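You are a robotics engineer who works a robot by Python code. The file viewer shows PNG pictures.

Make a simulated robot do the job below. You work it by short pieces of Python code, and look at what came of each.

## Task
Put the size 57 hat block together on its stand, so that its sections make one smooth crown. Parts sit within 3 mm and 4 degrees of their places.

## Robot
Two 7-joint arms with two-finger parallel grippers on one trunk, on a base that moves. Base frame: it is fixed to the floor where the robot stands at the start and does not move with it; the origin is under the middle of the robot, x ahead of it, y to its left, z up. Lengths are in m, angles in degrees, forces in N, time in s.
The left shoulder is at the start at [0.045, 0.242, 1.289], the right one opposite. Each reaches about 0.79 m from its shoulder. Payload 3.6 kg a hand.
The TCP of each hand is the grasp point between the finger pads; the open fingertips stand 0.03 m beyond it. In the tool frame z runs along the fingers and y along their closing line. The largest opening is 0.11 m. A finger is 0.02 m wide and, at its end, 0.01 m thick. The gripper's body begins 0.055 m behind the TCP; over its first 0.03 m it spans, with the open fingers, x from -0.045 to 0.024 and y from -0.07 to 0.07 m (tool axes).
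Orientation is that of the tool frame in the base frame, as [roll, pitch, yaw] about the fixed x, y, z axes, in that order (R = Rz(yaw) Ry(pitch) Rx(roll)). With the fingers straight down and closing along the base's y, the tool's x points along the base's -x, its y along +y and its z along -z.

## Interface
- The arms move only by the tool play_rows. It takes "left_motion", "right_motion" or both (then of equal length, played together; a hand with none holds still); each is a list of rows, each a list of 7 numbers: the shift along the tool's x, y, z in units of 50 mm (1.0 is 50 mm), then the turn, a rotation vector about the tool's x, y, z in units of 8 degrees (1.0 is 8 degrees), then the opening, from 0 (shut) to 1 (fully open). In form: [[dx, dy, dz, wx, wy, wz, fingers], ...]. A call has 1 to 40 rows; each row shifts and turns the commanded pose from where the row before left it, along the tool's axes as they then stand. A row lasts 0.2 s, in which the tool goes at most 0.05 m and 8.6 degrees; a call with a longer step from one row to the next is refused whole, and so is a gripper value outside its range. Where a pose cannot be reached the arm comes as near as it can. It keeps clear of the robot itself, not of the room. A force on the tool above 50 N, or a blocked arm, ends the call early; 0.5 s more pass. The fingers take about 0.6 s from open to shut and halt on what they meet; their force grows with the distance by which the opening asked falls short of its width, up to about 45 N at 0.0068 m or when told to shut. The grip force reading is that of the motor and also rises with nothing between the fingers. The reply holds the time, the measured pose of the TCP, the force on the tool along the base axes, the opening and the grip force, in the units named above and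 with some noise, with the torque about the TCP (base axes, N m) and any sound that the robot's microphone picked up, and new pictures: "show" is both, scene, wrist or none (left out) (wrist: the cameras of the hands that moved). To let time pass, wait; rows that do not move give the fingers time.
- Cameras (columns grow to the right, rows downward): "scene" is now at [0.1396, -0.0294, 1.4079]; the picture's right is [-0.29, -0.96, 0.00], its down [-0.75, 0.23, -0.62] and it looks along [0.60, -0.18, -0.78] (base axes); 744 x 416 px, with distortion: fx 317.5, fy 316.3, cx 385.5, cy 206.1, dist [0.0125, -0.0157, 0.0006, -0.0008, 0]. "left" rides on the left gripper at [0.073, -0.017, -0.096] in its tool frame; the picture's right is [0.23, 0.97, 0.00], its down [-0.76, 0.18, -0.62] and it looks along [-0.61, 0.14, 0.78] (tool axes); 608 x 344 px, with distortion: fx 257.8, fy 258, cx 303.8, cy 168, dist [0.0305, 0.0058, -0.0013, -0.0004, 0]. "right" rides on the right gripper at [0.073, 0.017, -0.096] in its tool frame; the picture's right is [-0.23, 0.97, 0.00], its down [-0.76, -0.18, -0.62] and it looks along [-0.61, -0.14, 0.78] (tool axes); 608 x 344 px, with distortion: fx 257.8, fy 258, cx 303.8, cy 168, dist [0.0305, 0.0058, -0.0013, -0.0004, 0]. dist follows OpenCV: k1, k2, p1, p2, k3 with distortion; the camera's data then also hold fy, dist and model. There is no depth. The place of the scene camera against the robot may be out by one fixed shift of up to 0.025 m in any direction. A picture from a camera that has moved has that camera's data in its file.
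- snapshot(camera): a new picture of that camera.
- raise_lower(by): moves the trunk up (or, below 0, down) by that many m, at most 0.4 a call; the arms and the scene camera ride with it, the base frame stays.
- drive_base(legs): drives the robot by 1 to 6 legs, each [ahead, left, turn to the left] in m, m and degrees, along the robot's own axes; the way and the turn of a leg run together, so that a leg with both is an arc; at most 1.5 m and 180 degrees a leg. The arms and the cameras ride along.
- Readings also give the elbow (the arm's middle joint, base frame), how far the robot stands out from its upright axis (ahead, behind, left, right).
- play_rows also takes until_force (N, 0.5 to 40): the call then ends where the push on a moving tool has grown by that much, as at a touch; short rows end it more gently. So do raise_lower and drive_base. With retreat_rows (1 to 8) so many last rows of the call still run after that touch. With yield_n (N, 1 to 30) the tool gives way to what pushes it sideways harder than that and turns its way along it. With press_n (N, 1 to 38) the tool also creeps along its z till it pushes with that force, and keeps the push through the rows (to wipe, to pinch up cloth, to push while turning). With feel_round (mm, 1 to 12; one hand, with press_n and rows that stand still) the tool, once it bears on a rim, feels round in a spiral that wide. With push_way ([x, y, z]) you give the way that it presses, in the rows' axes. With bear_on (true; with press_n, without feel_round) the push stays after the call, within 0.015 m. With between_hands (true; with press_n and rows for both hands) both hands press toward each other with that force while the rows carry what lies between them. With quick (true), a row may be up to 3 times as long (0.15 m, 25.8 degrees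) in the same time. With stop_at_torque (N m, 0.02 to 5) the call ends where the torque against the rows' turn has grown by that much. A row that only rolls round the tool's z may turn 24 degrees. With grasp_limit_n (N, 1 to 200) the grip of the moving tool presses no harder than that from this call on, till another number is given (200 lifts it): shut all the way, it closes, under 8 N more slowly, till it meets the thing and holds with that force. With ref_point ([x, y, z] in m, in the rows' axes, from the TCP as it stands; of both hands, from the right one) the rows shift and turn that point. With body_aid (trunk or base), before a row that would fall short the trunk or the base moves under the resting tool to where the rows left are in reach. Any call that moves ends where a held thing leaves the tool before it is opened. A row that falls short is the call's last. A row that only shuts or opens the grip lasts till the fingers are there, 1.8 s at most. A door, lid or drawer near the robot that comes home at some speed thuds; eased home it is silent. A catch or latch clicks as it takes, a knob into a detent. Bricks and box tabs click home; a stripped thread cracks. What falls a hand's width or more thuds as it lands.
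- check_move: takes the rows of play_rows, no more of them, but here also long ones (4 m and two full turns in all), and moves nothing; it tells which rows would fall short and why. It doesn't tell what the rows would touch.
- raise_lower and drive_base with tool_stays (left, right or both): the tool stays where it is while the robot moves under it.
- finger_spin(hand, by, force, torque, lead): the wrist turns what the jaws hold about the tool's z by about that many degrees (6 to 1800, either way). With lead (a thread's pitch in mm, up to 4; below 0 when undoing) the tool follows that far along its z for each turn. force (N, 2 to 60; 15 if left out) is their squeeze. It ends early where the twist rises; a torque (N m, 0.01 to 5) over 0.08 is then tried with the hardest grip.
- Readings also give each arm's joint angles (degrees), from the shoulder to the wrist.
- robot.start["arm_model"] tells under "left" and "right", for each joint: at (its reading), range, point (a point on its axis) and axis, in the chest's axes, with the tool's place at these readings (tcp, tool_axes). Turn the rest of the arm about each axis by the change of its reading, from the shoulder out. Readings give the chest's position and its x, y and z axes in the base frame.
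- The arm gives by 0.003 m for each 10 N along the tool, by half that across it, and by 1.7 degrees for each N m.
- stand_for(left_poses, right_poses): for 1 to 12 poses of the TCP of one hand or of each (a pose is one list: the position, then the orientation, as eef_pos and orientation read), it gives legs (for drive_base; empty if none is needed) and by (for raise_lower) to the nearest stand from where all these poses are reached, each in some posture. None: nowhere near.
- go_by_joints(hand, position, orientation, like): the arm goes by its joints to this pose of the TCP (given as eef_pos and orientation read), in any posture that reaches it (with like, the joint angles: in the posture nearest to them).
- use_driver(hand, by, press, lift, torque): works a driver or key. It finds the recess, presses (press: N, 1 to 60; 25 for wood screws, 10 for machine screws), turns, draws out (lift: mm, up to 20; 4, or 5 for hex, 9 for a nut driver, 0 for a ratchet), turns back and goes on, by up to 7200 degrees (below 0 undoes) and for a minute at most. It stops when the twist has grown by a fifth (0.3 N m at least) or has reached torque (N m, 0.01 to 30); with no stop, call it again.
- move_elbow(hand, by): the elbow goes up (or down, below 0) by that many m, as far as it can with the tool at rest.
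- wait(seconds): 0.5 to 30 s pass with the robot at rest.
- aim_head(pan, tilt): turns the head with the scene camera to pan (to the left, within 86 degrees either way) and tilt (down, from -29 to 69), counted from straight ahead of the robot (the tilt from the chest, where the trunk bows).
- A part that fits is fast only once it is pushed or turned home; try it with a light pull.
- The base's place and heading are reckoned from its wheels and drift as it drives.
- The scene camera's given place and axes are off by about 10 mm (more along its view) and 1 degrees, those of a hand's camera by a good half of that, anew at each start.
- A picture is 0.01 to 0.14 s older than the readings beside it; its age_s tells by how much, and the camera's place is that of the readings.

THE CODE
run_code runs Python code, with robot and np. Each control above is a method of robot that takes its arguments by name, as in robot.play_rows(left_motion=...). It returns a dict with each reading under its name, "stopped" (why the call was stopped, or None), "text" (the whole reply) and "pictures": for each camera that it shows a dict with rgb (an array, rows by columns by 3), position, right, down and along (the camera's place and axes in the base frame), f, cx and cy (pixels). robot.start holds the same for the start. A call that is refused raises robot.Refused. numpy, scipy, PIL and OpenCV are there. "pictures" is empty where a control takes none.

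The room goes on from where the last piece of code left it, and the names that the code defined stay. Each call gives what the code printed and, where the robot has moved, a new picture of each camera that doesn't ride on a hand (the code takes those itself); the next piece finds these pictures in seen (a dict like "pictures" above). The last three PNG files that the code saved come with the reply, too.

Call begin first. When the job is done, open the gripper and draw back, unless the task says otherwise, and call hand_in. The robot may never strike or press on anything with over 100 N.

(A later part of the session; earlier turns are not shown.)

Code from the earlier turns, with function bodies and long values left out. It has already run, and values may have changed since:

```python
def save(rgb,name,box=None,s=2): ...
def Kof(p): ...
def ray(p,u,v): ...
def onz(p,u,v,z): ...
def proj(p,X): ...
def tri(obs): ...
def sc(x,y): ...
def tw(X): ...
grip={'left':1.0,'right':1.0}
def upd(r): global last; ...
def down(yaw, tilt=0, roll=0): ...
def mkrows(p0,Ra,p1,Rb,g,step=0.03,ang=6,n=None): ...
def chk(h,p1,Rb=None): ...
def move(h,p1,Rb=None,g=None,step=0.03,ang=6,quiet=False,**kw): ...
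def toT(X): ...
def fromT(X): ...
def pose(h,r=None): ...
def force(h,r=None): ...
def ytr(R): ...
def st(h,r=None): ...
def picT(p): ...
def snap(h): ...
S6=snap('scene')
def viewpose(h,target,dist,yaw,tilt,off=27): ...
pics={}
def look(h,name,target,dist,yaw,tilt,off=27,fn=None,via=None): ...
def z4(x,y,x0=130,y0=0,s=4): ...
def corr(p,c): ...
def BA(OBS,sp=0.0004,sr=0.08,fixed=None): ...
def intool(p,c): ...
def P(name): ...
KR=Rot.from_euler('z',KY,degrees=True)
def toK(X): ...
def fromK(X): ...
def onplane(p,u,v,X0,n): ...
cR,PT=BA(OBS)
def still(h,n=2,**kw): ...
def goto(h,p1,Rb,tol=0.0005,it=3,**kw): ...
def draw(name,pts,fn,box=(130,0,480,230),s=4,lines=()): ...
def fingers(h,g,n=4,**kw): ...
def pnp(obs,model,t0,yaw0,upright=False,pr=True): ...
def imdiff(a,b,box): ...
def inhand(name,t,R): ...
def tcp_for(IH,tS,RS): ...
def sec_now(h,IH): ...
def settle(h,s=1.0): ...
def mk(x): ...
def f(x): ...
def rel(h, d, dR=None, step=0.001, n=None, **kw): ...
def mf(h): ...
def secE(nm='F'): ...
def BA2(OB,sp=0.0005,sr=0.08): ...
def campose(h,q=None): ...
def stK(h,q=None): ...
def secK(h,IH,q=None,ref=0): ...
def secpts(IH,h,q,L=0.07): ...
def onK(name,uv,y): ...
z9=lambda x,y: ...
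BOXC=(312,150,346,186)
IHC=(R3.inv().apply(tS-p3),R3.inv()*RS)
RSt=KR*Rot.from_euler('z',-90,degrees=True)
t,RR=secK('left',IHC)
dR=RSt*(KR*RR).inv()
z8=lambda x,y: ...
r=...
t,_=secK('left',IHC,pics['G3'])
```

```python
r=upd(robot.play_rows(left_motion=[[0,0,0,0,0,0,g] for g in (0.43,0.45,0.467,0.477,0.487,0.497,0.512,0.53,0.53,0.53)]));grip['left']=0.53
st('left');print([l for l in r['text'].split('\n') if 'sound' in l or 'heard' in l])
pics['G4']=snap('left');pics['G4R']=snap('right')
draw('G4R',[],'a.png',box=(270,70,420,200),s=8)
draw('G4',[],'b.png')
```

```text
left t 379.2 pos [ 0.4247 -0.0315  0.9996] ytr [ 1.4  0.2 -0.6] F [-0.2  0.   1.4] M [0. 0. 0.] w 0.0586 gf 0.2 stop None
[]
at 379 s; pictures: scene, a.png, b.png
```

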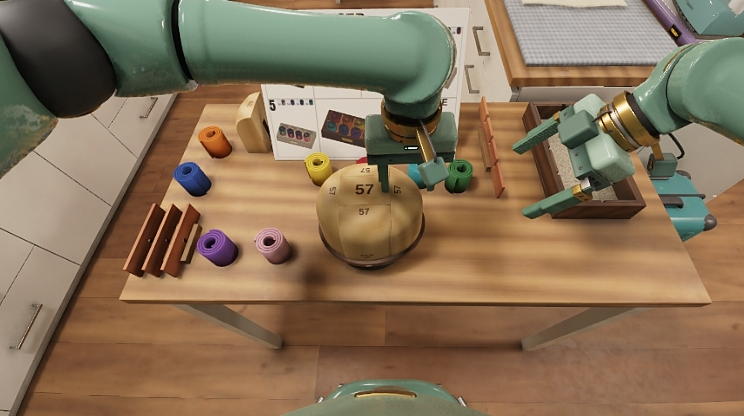

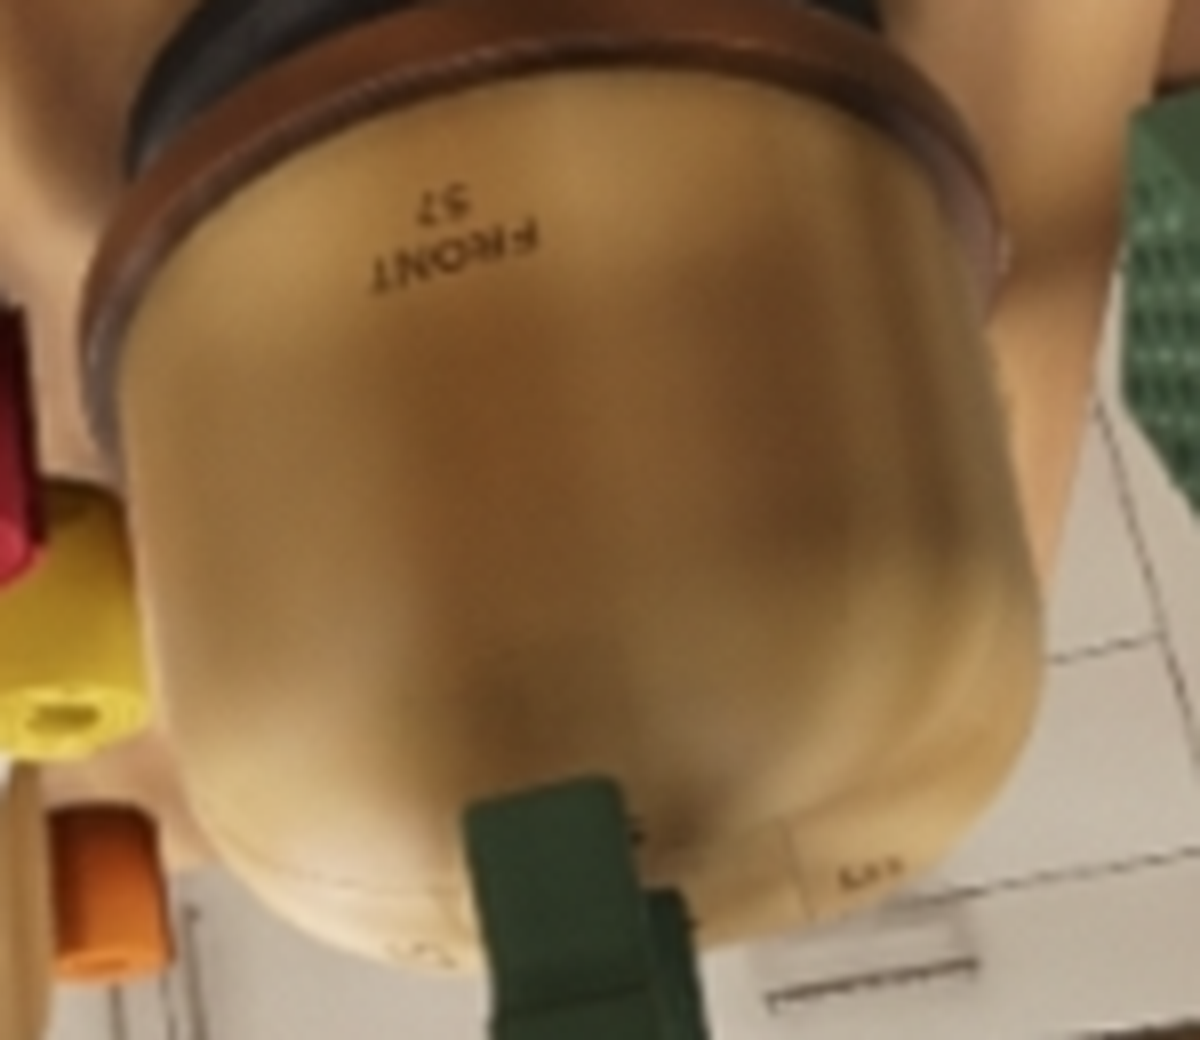

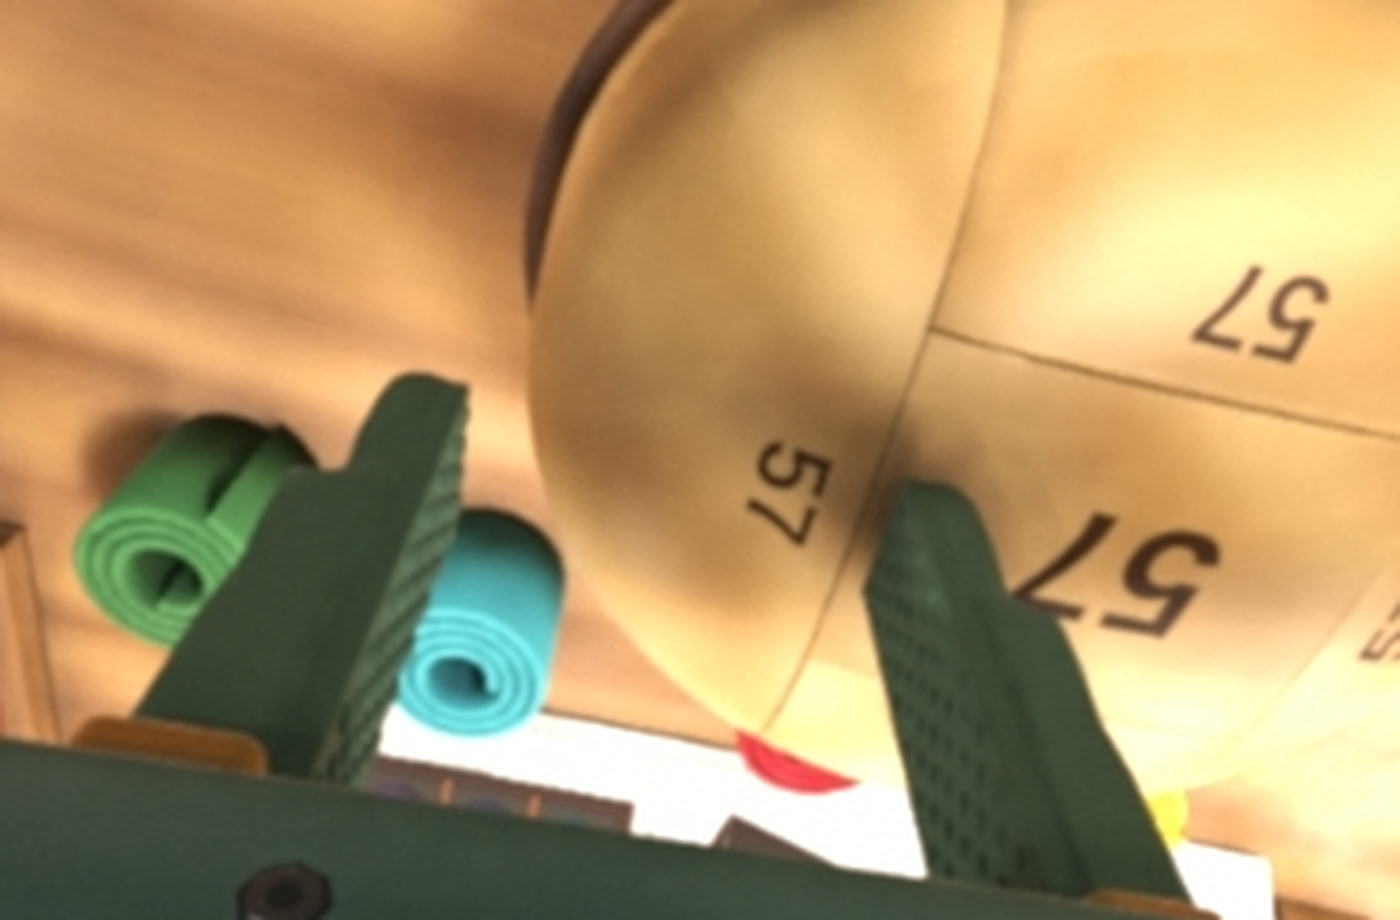

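```python
rel('left',[0,0,0.08],step=0.015)
fingers('left',1.0,3)
move('left',[0.38,0.30,1.15],down(0))
move('right',[0.42,-0.15,1.08],down(70,15))
CT=fromK([0,0,0.09])
print(viewpose('right',CT,0.22,0,-12)[0],viewpose('right',fromK([-0.04,0,0.06]),0.23,12,25,off=28)[0],viewpose('right',CT,0.22,150,15)[0])
look('right','Z1',CT,0.22,20,-10,fn='a.png')
look('right','Z2',fromK([-0.04,0,0.06]),0.24,15,22,off=28,fn='b.png')
```

```text
left t 380.9 pos [ 0.4254 -0.0305  1.0812] ytr [ 1.5  0.3 -0.8] F [1.1 0.7 0.3] M [-0.03  0.01 -0.01] w 0.0586 gf 0.0 stop None
left t 382.2 pos [ 0.4263 -0.0307  1.0807] ytr [ 1.5  0.2 -0.8] F [ 0.2 -0.5 -0.1] M [-0.01 -0.   -0.01] w 0.1102 gf 0.2 stop None
left t 385.2 pos [0.3785 0.2994 1.1496] ytr [ 0.4 -0.4 -0. ] F [-1.  -0.1  0.1] M [0.   0.   0.01] w 0.1102 gf 0.1 stop None
right t 386.7 pos [ 0.4198 -0.1505  1.0803] ytr [69.8 15.1 -0.2] F [0.  0.1 0. ] M [-0.02  0.01  0.01] w 0.1099 gf 0.1 stop None
[0.4178 0.0356 1.0548] [0.3083 0.0186 1.0039] [0.4676 0.01   1.0412]
right t 389.1 pos [0.4163 0.032  1.0546] ytr [ 20.  -10.3  -0.2] F [-0.1  0.4 -1. ] M [0.04 0.01 0.  ] w 0.1099 gf 0.1 stop None
right t 391.4 pos [0.3055 0.0151 1.0133] ytr [15.1 22.2  0.3] F [-0.2  0.2  0.9] M [-0.   -0.01  0.01] w 0.1099 gf 0.1 stop None
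at 392 s; pictures: scene, a.png, b.png
```

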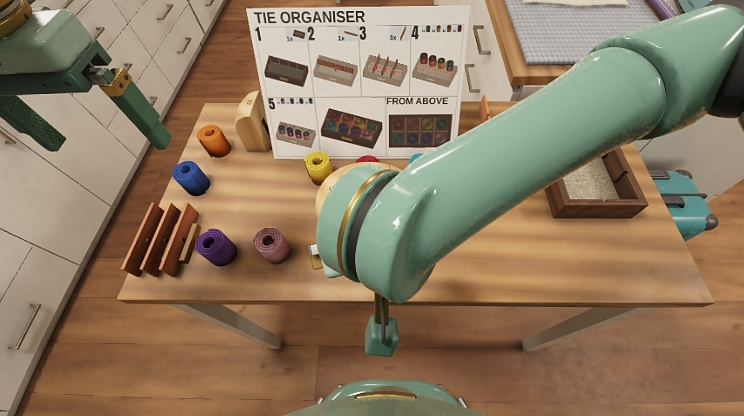

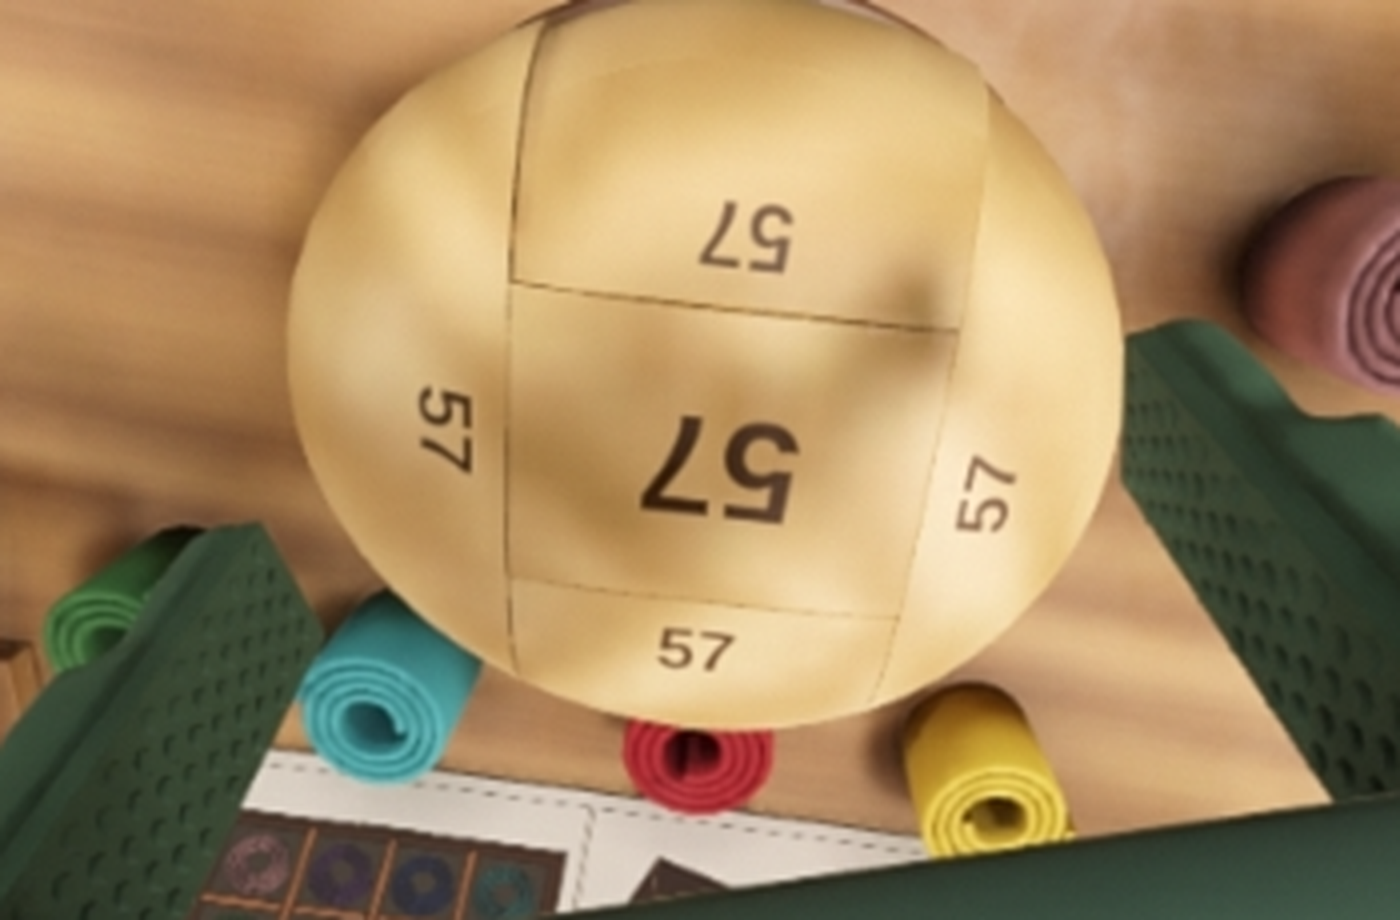

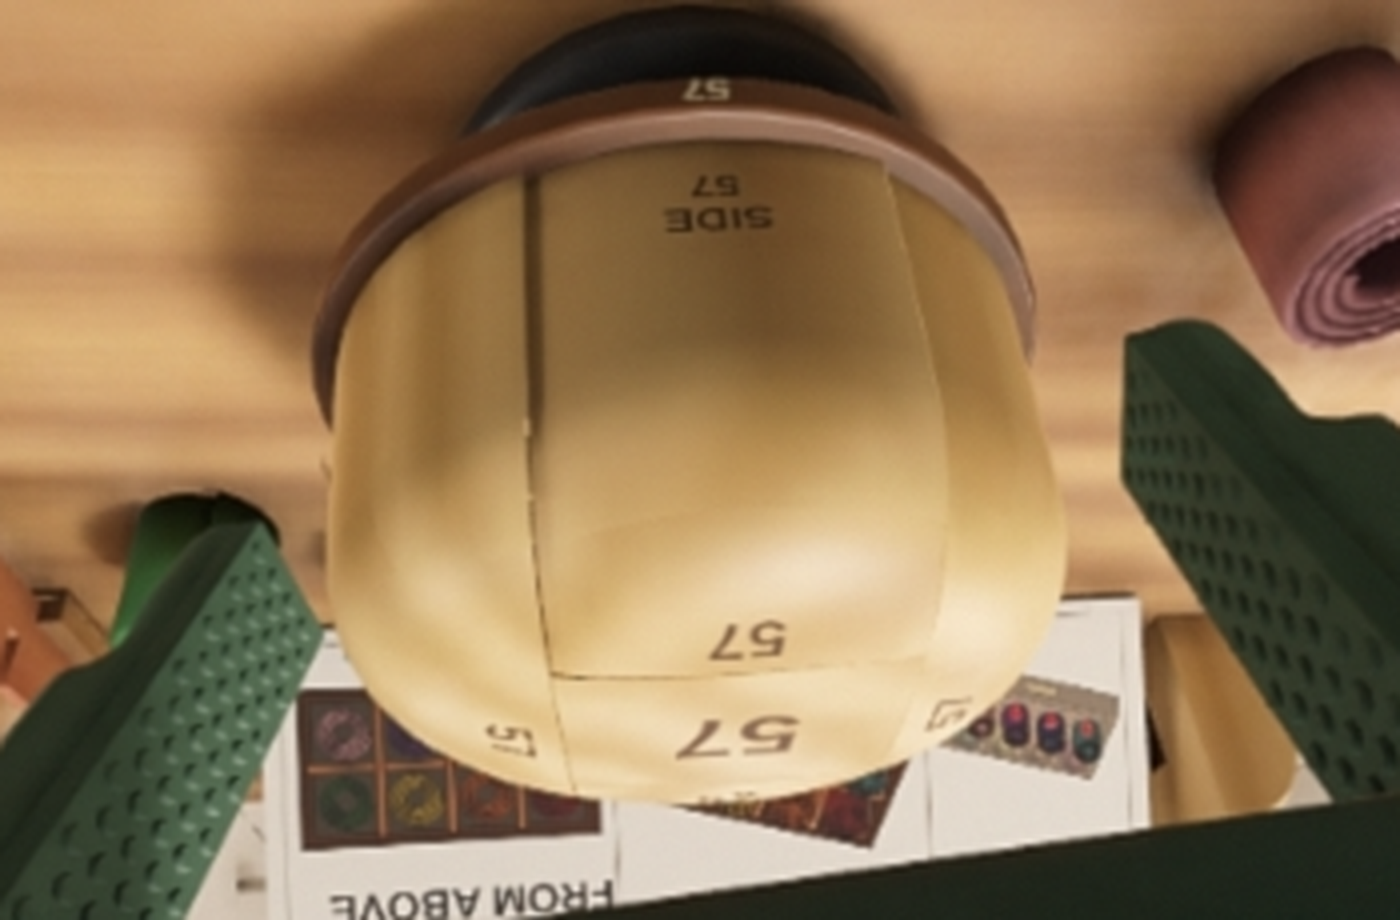

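```python
move('right',[0.36,-0.03,1.07],down(50,10))
move('right',[0.45,-0.03,1.07],down(120,10))
tg=fromK([0.05,0,0.06]);print(viewpose('right',tg,0.24,165,15,off=28)[0])
ok=look('right','Z3',tg,0.24,165,15,off=28,fn='a.png')
if not ok: look('right','Z3',tg,0.24,150,8,off=28,fn='a.png')
```

```text
right t 394.7 pos [ 0.3602 -0.032   1.0691] ytr [49.6 10.   0.2] F [-0.1 -0.3 -0.5] M [-0.02  0.   -0.01] w 0.1099 gf 0.1 stop None
right t 397.5 pos [ 0.4505 -0.0276  1.0716] ytr [120.2   9.8   0.2] F [0.1 0.5 0.2] M [ 0.01  0.   -0.01] w 0.1099 gf 0.1 stop None
[0.5387 0.0196 1.0233]
right t 399.7 pos [0.5376 0.0165 1.0232] ytr [164.9  14.8  -0. ] F [ 0.5  0.5 -0.8] M [ 0.    0.   -0.01] w 0.1099 gf 0.0 stop None
at 400 s; pictures: scene, a.png
```

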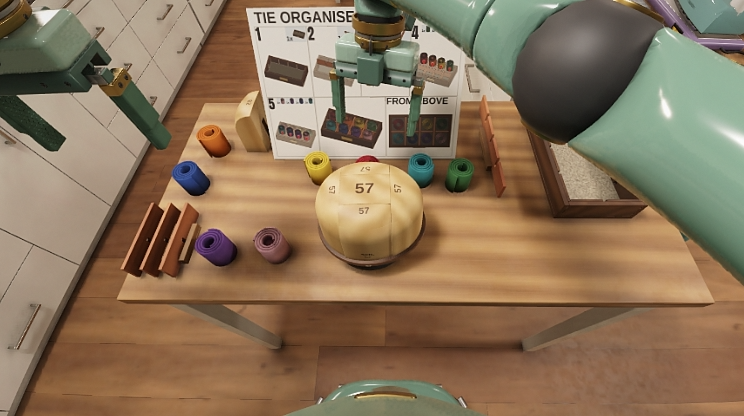

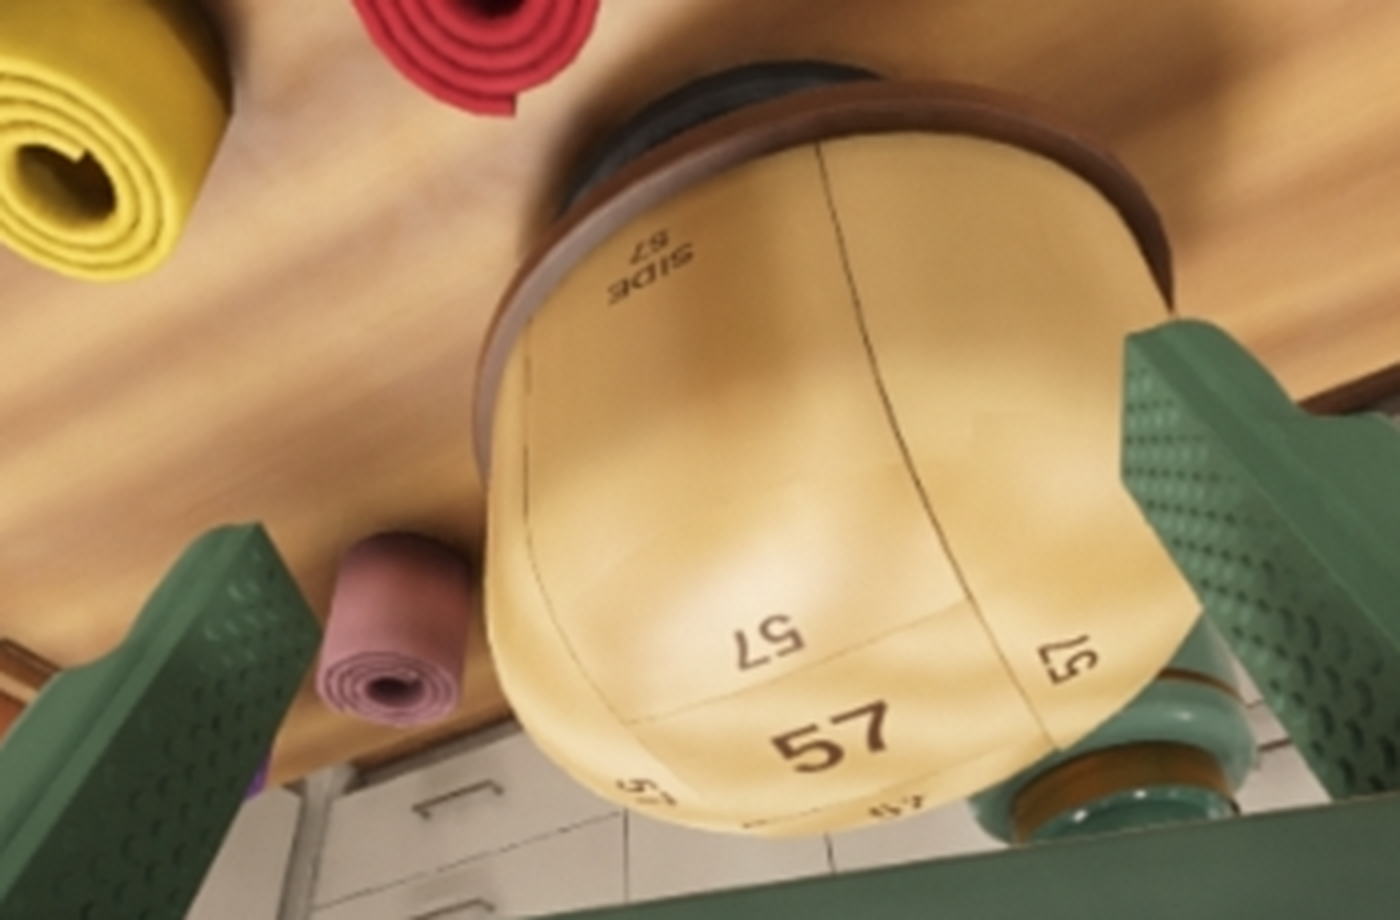

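```python
move('right',[0.47,-0.02,1.08],down(120,10))
move('right',[0.37,-0.03,1.08],down(50,10))
move('right',[0.31,-0.03,1.02],down(25,22))
tg=fromK([-0.07,-0.04,0.03])
for a in [(0.2,25,28),(0.2,5,28),(0.2,-15,25)]:
    p,R=viewpose('right',tg,*a,off=26);print(a,p,chk('right',p,R))
look('right','Z4',tg,0.2,25,28,off=26,fn='a.png')
save(pics['Z4']['rgb'],'b.png',(250,30,370,150),9)
```

```text
right t 402.4 pos [ 0.4708 -0.0204  1.0794] ytr [120.1  10.3  -0.3] F [ 0.2 -0.6 -0.8] M [ 0.01  0.03 -0.03] w 0.1099 gf 0.1 stop None
right t 405.1 pos [ 0.3701 -0.028   1.0806] ytr [49.8  9.9 -0.1] F [-0.9  0.   0.2] M [0.   0.   0.02] w 0.1099 gf 0.0 stop None
right t 406.6 pos [ 0.3093 -0.0313  1.0198] ytr [25.  22.2  0.2] F [ 0.5 -0.1  0. ] M [ 0.    0.01 -0.01] w 0.1099 gf 0.0 stop None
(0.2, 25, 28) [ 0.3075 -0.0282  0.9586] every row is in reach
(0.2, 5, 28) [ 0.3028 -0.0109  0.9586] right hand would fall short: row 2, 3 (row 2: the arm would meet the robot's body; short by 0.008 m and 3.0 degrees; the last pose is in reach with the trunk moved by 0.05 m; with body_aid the robot looks for a place from which the rows are in reach)
(0.2, -15, 25) [0.3078 0.0061 0.9613] right hand would fall short: row 6 (row 6: joint 7 at its end (1 is at the shoulder); short by 0.004 m and 2.0 degrees; the last pose is in reach with the trunk moved by 0.05 m; with body_aid the robot looks for a place from which the rows are in reach)
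right t 407.6 pos [ 0.3067 -0.0288  0.9588] ytr [25.2 27.6 -0.1] F [0.7 0.1 0.3] M [ 0.03  0.02 -0.01] w 0.1099 gf 0.0 stop None
at 408 s; pictures: scene, a.png, b.png
```

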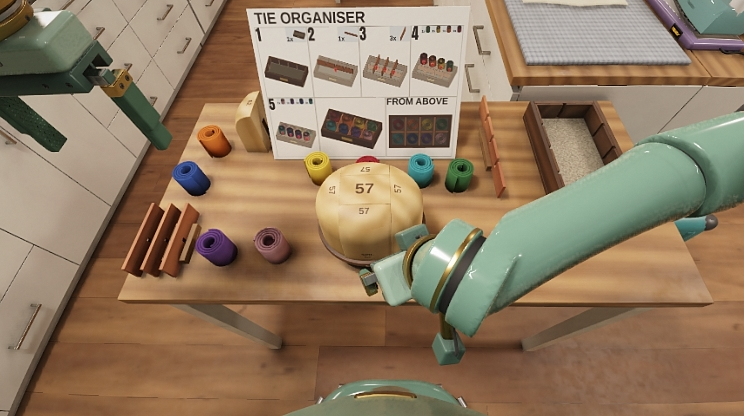

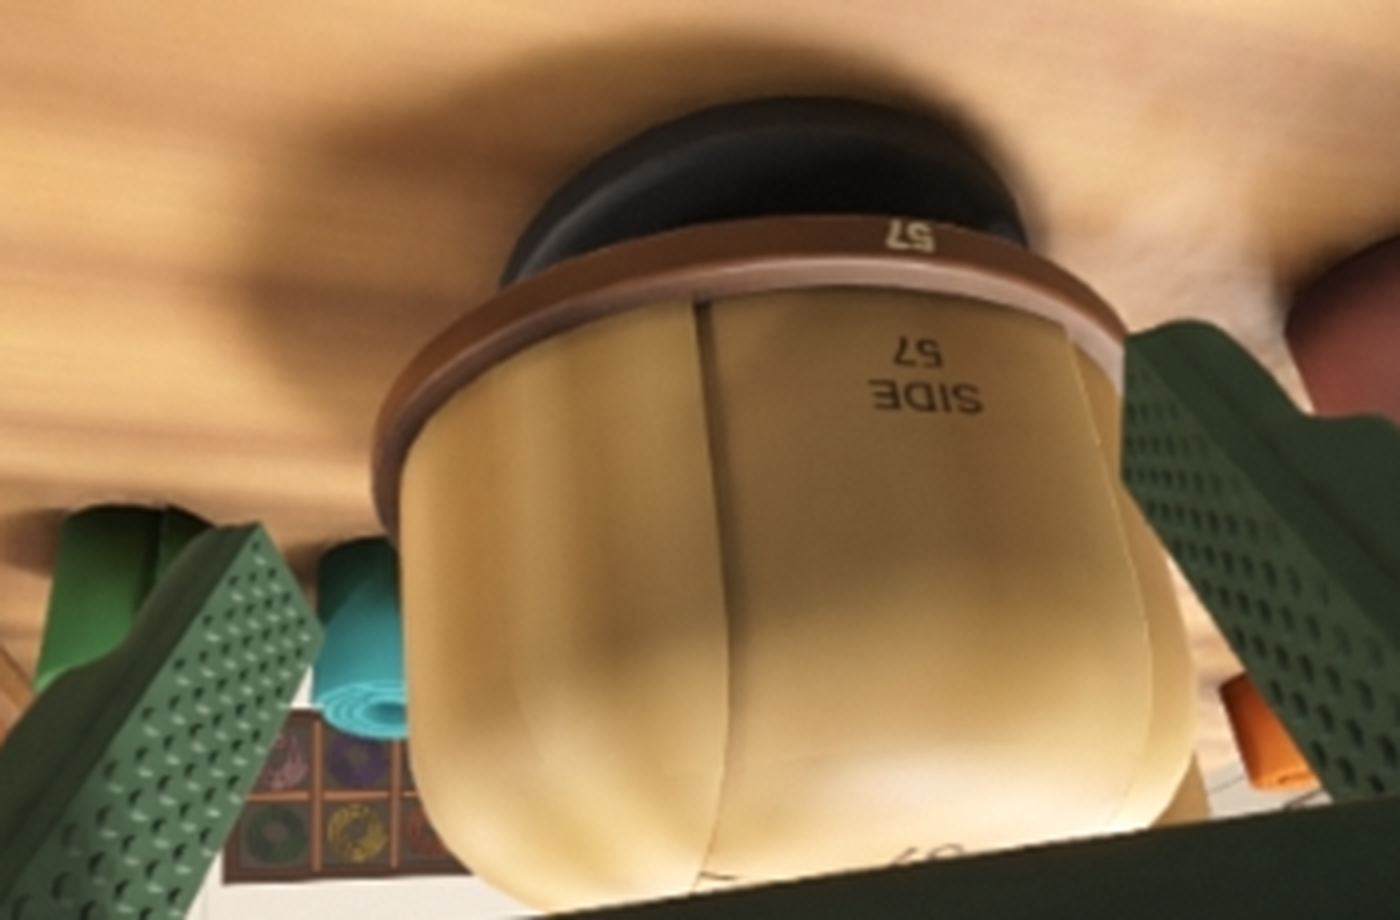

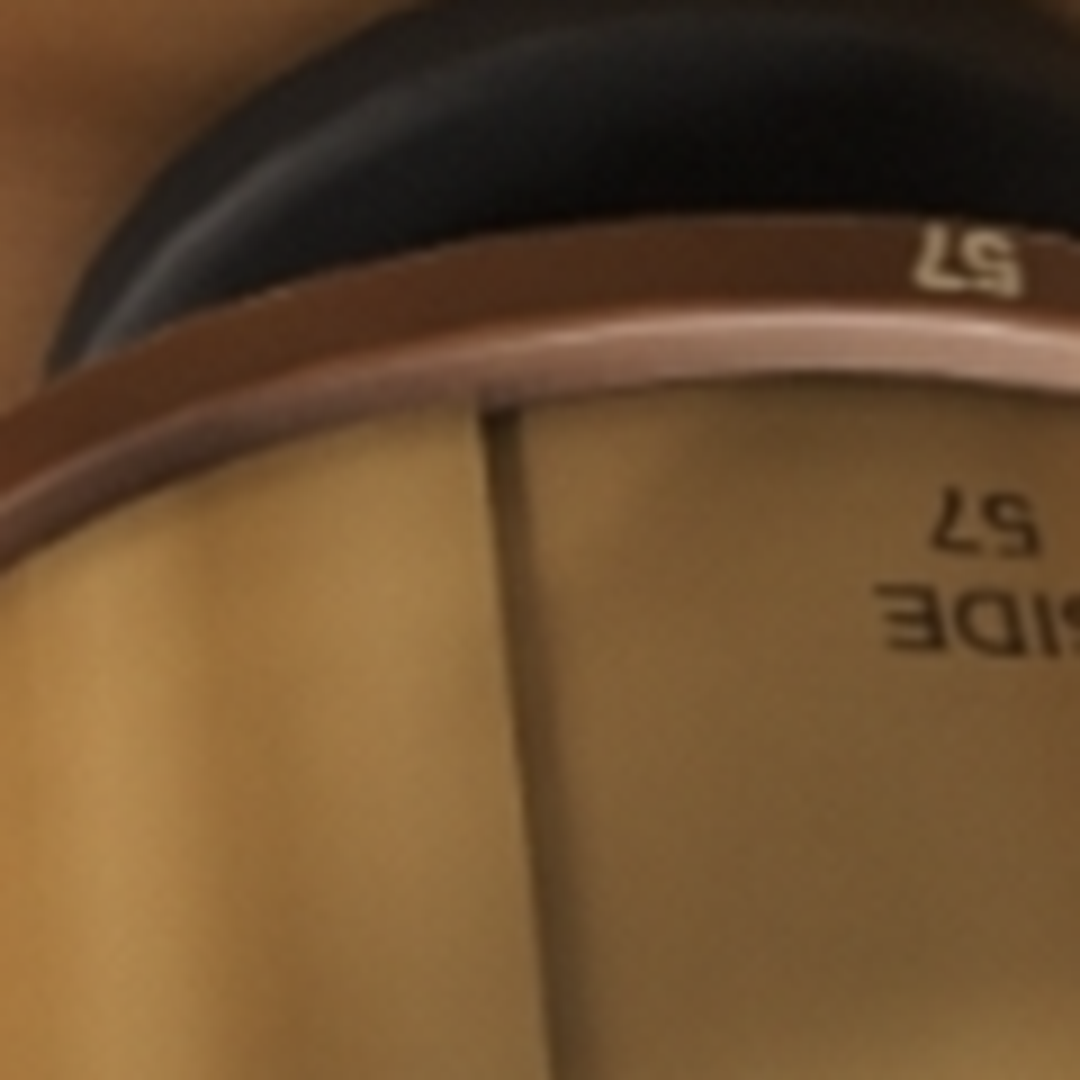

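```python
for xy in [(478,398),(492,415)]: print((toK(onz(P('Z4'),*z4(*xy,250,30,9),0.8625))*1000).round(1))
move('right',[0.305,-0.07,1.03],down(30,20),step=0.02)
move('right',[0.37,-0.33,1.15],down(10,0))
settle('right',2);st('left')
SF=snap('scene')
for n,b in dict(orange=(197,124,232,158),blue=(172,160,210,197),purple=(196,228,238,268),pink=(254,227,292,265),yellow=(304,151,334,185),teal=(407,153,434,188),green=(445,157,474,193),A=(236,95,262,135),card=(300,50,440,150),div=(122,203,198,277),box=(530,150,600,215),rail=(481,96,508,198),stand=(345,258,400,272)).items(): print(n,imdiff(S6,SF,b))
save(SF['rgb'],'a.png',(110,70,530,310),3.4)
```

```text
[-72.5 -40.7   0.5]
[-70.7 -39.1   0.5]
right t 409.6 pos [ 0.3045 -0.0679  1.0302] ytr [30.  20.1 -0.2] F [ 0.6  0.1 -0.5] M [-0.04  0.01 -0.03] w 0.1099 gf 0.2 stop None
right t 412.1 pos [ 0.3711 -0.3316  1.1484] ytr [10.1 -0.   0.3] F [ 0.2  0.9 -0.9] M [-0.02 -0.01 -0.01] w 0.1099 gf 0.1 stop None
right t 414.1 pos [ 0.371  -0.3317  1.1482] ytr [10.1 -0.   0.2] F [-0.3  0.1  0. ] M [ 0.02 -0.05 -0.03] w 0.1099 gf 0.1 stop None
left t 414.1 pos [0.3783 0.2996 1.1495] ytr [ 0.4 -0.4 -0. ] F [-0.1 -0.5  0.8] M [-0.01 -0.    0.  ] w 0.1102 gf 0.1 stop None
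orange (0.14, -0.19, 0.99)
blue (0.13, -0.16, 0.99)
purple (0.12, -0.29, 0.94)
pink (-0.14, -0.38, 0.75)
yellow (-1.43, -1.95, 0.57)
teal (5.09, -2.35, 0.78)
green (-0.01, -0.21, 0.99)
A (0.05, 0.01, 1.0)
card (0.03, -0.09, 1.0)
div (-0.01, -0.14, 0.98)
box (-0.03, -0.07, 1.0)
rail (-0.03, -0.11, 1.0)
stand (1.0, -0.1, 0.77)
at 414 s; pictures: scene, a.png
```

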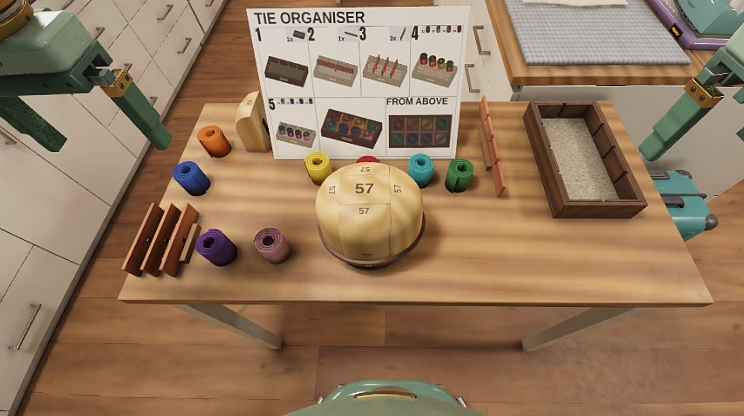

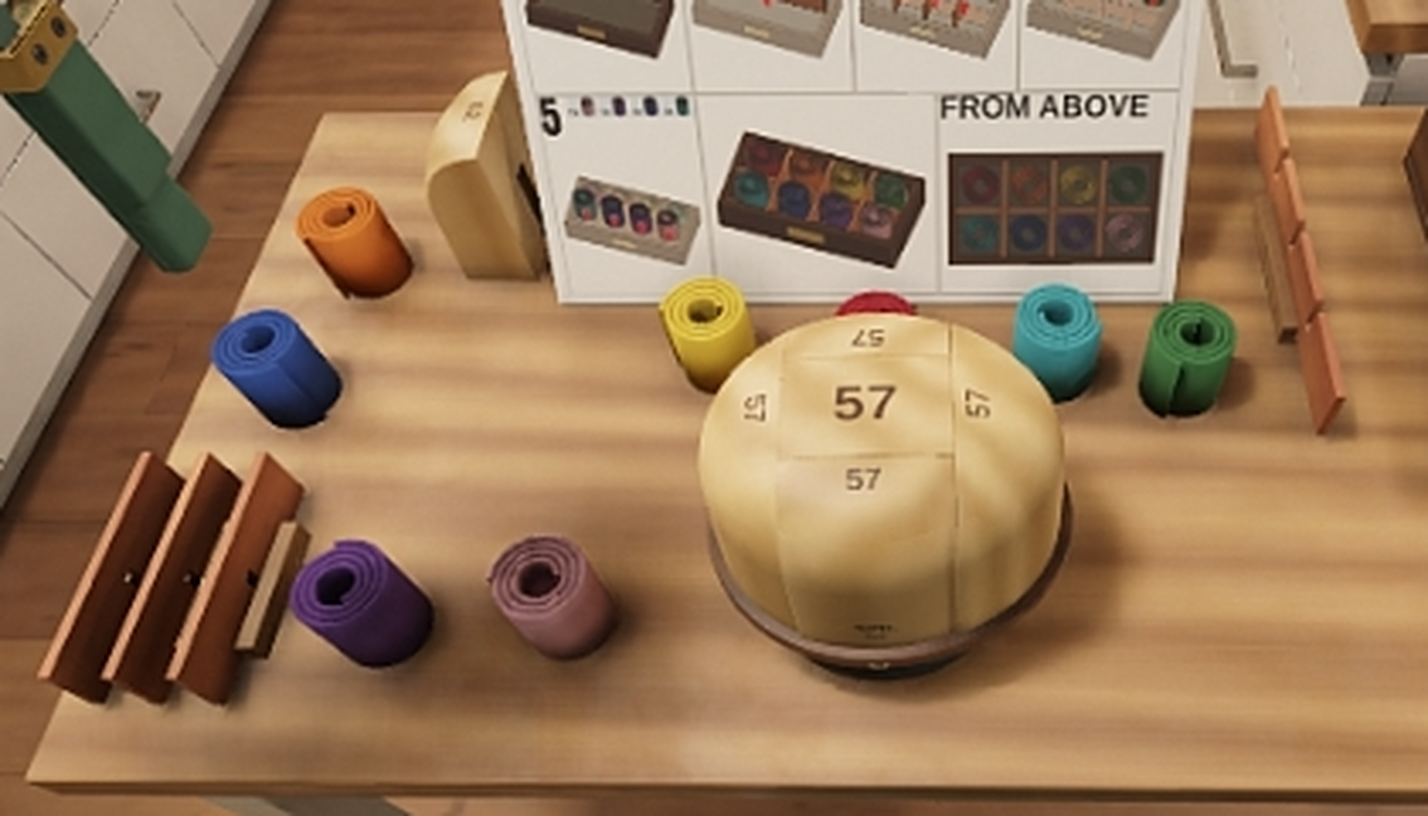

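Request:
hand_in()

```text
Handed in.
```

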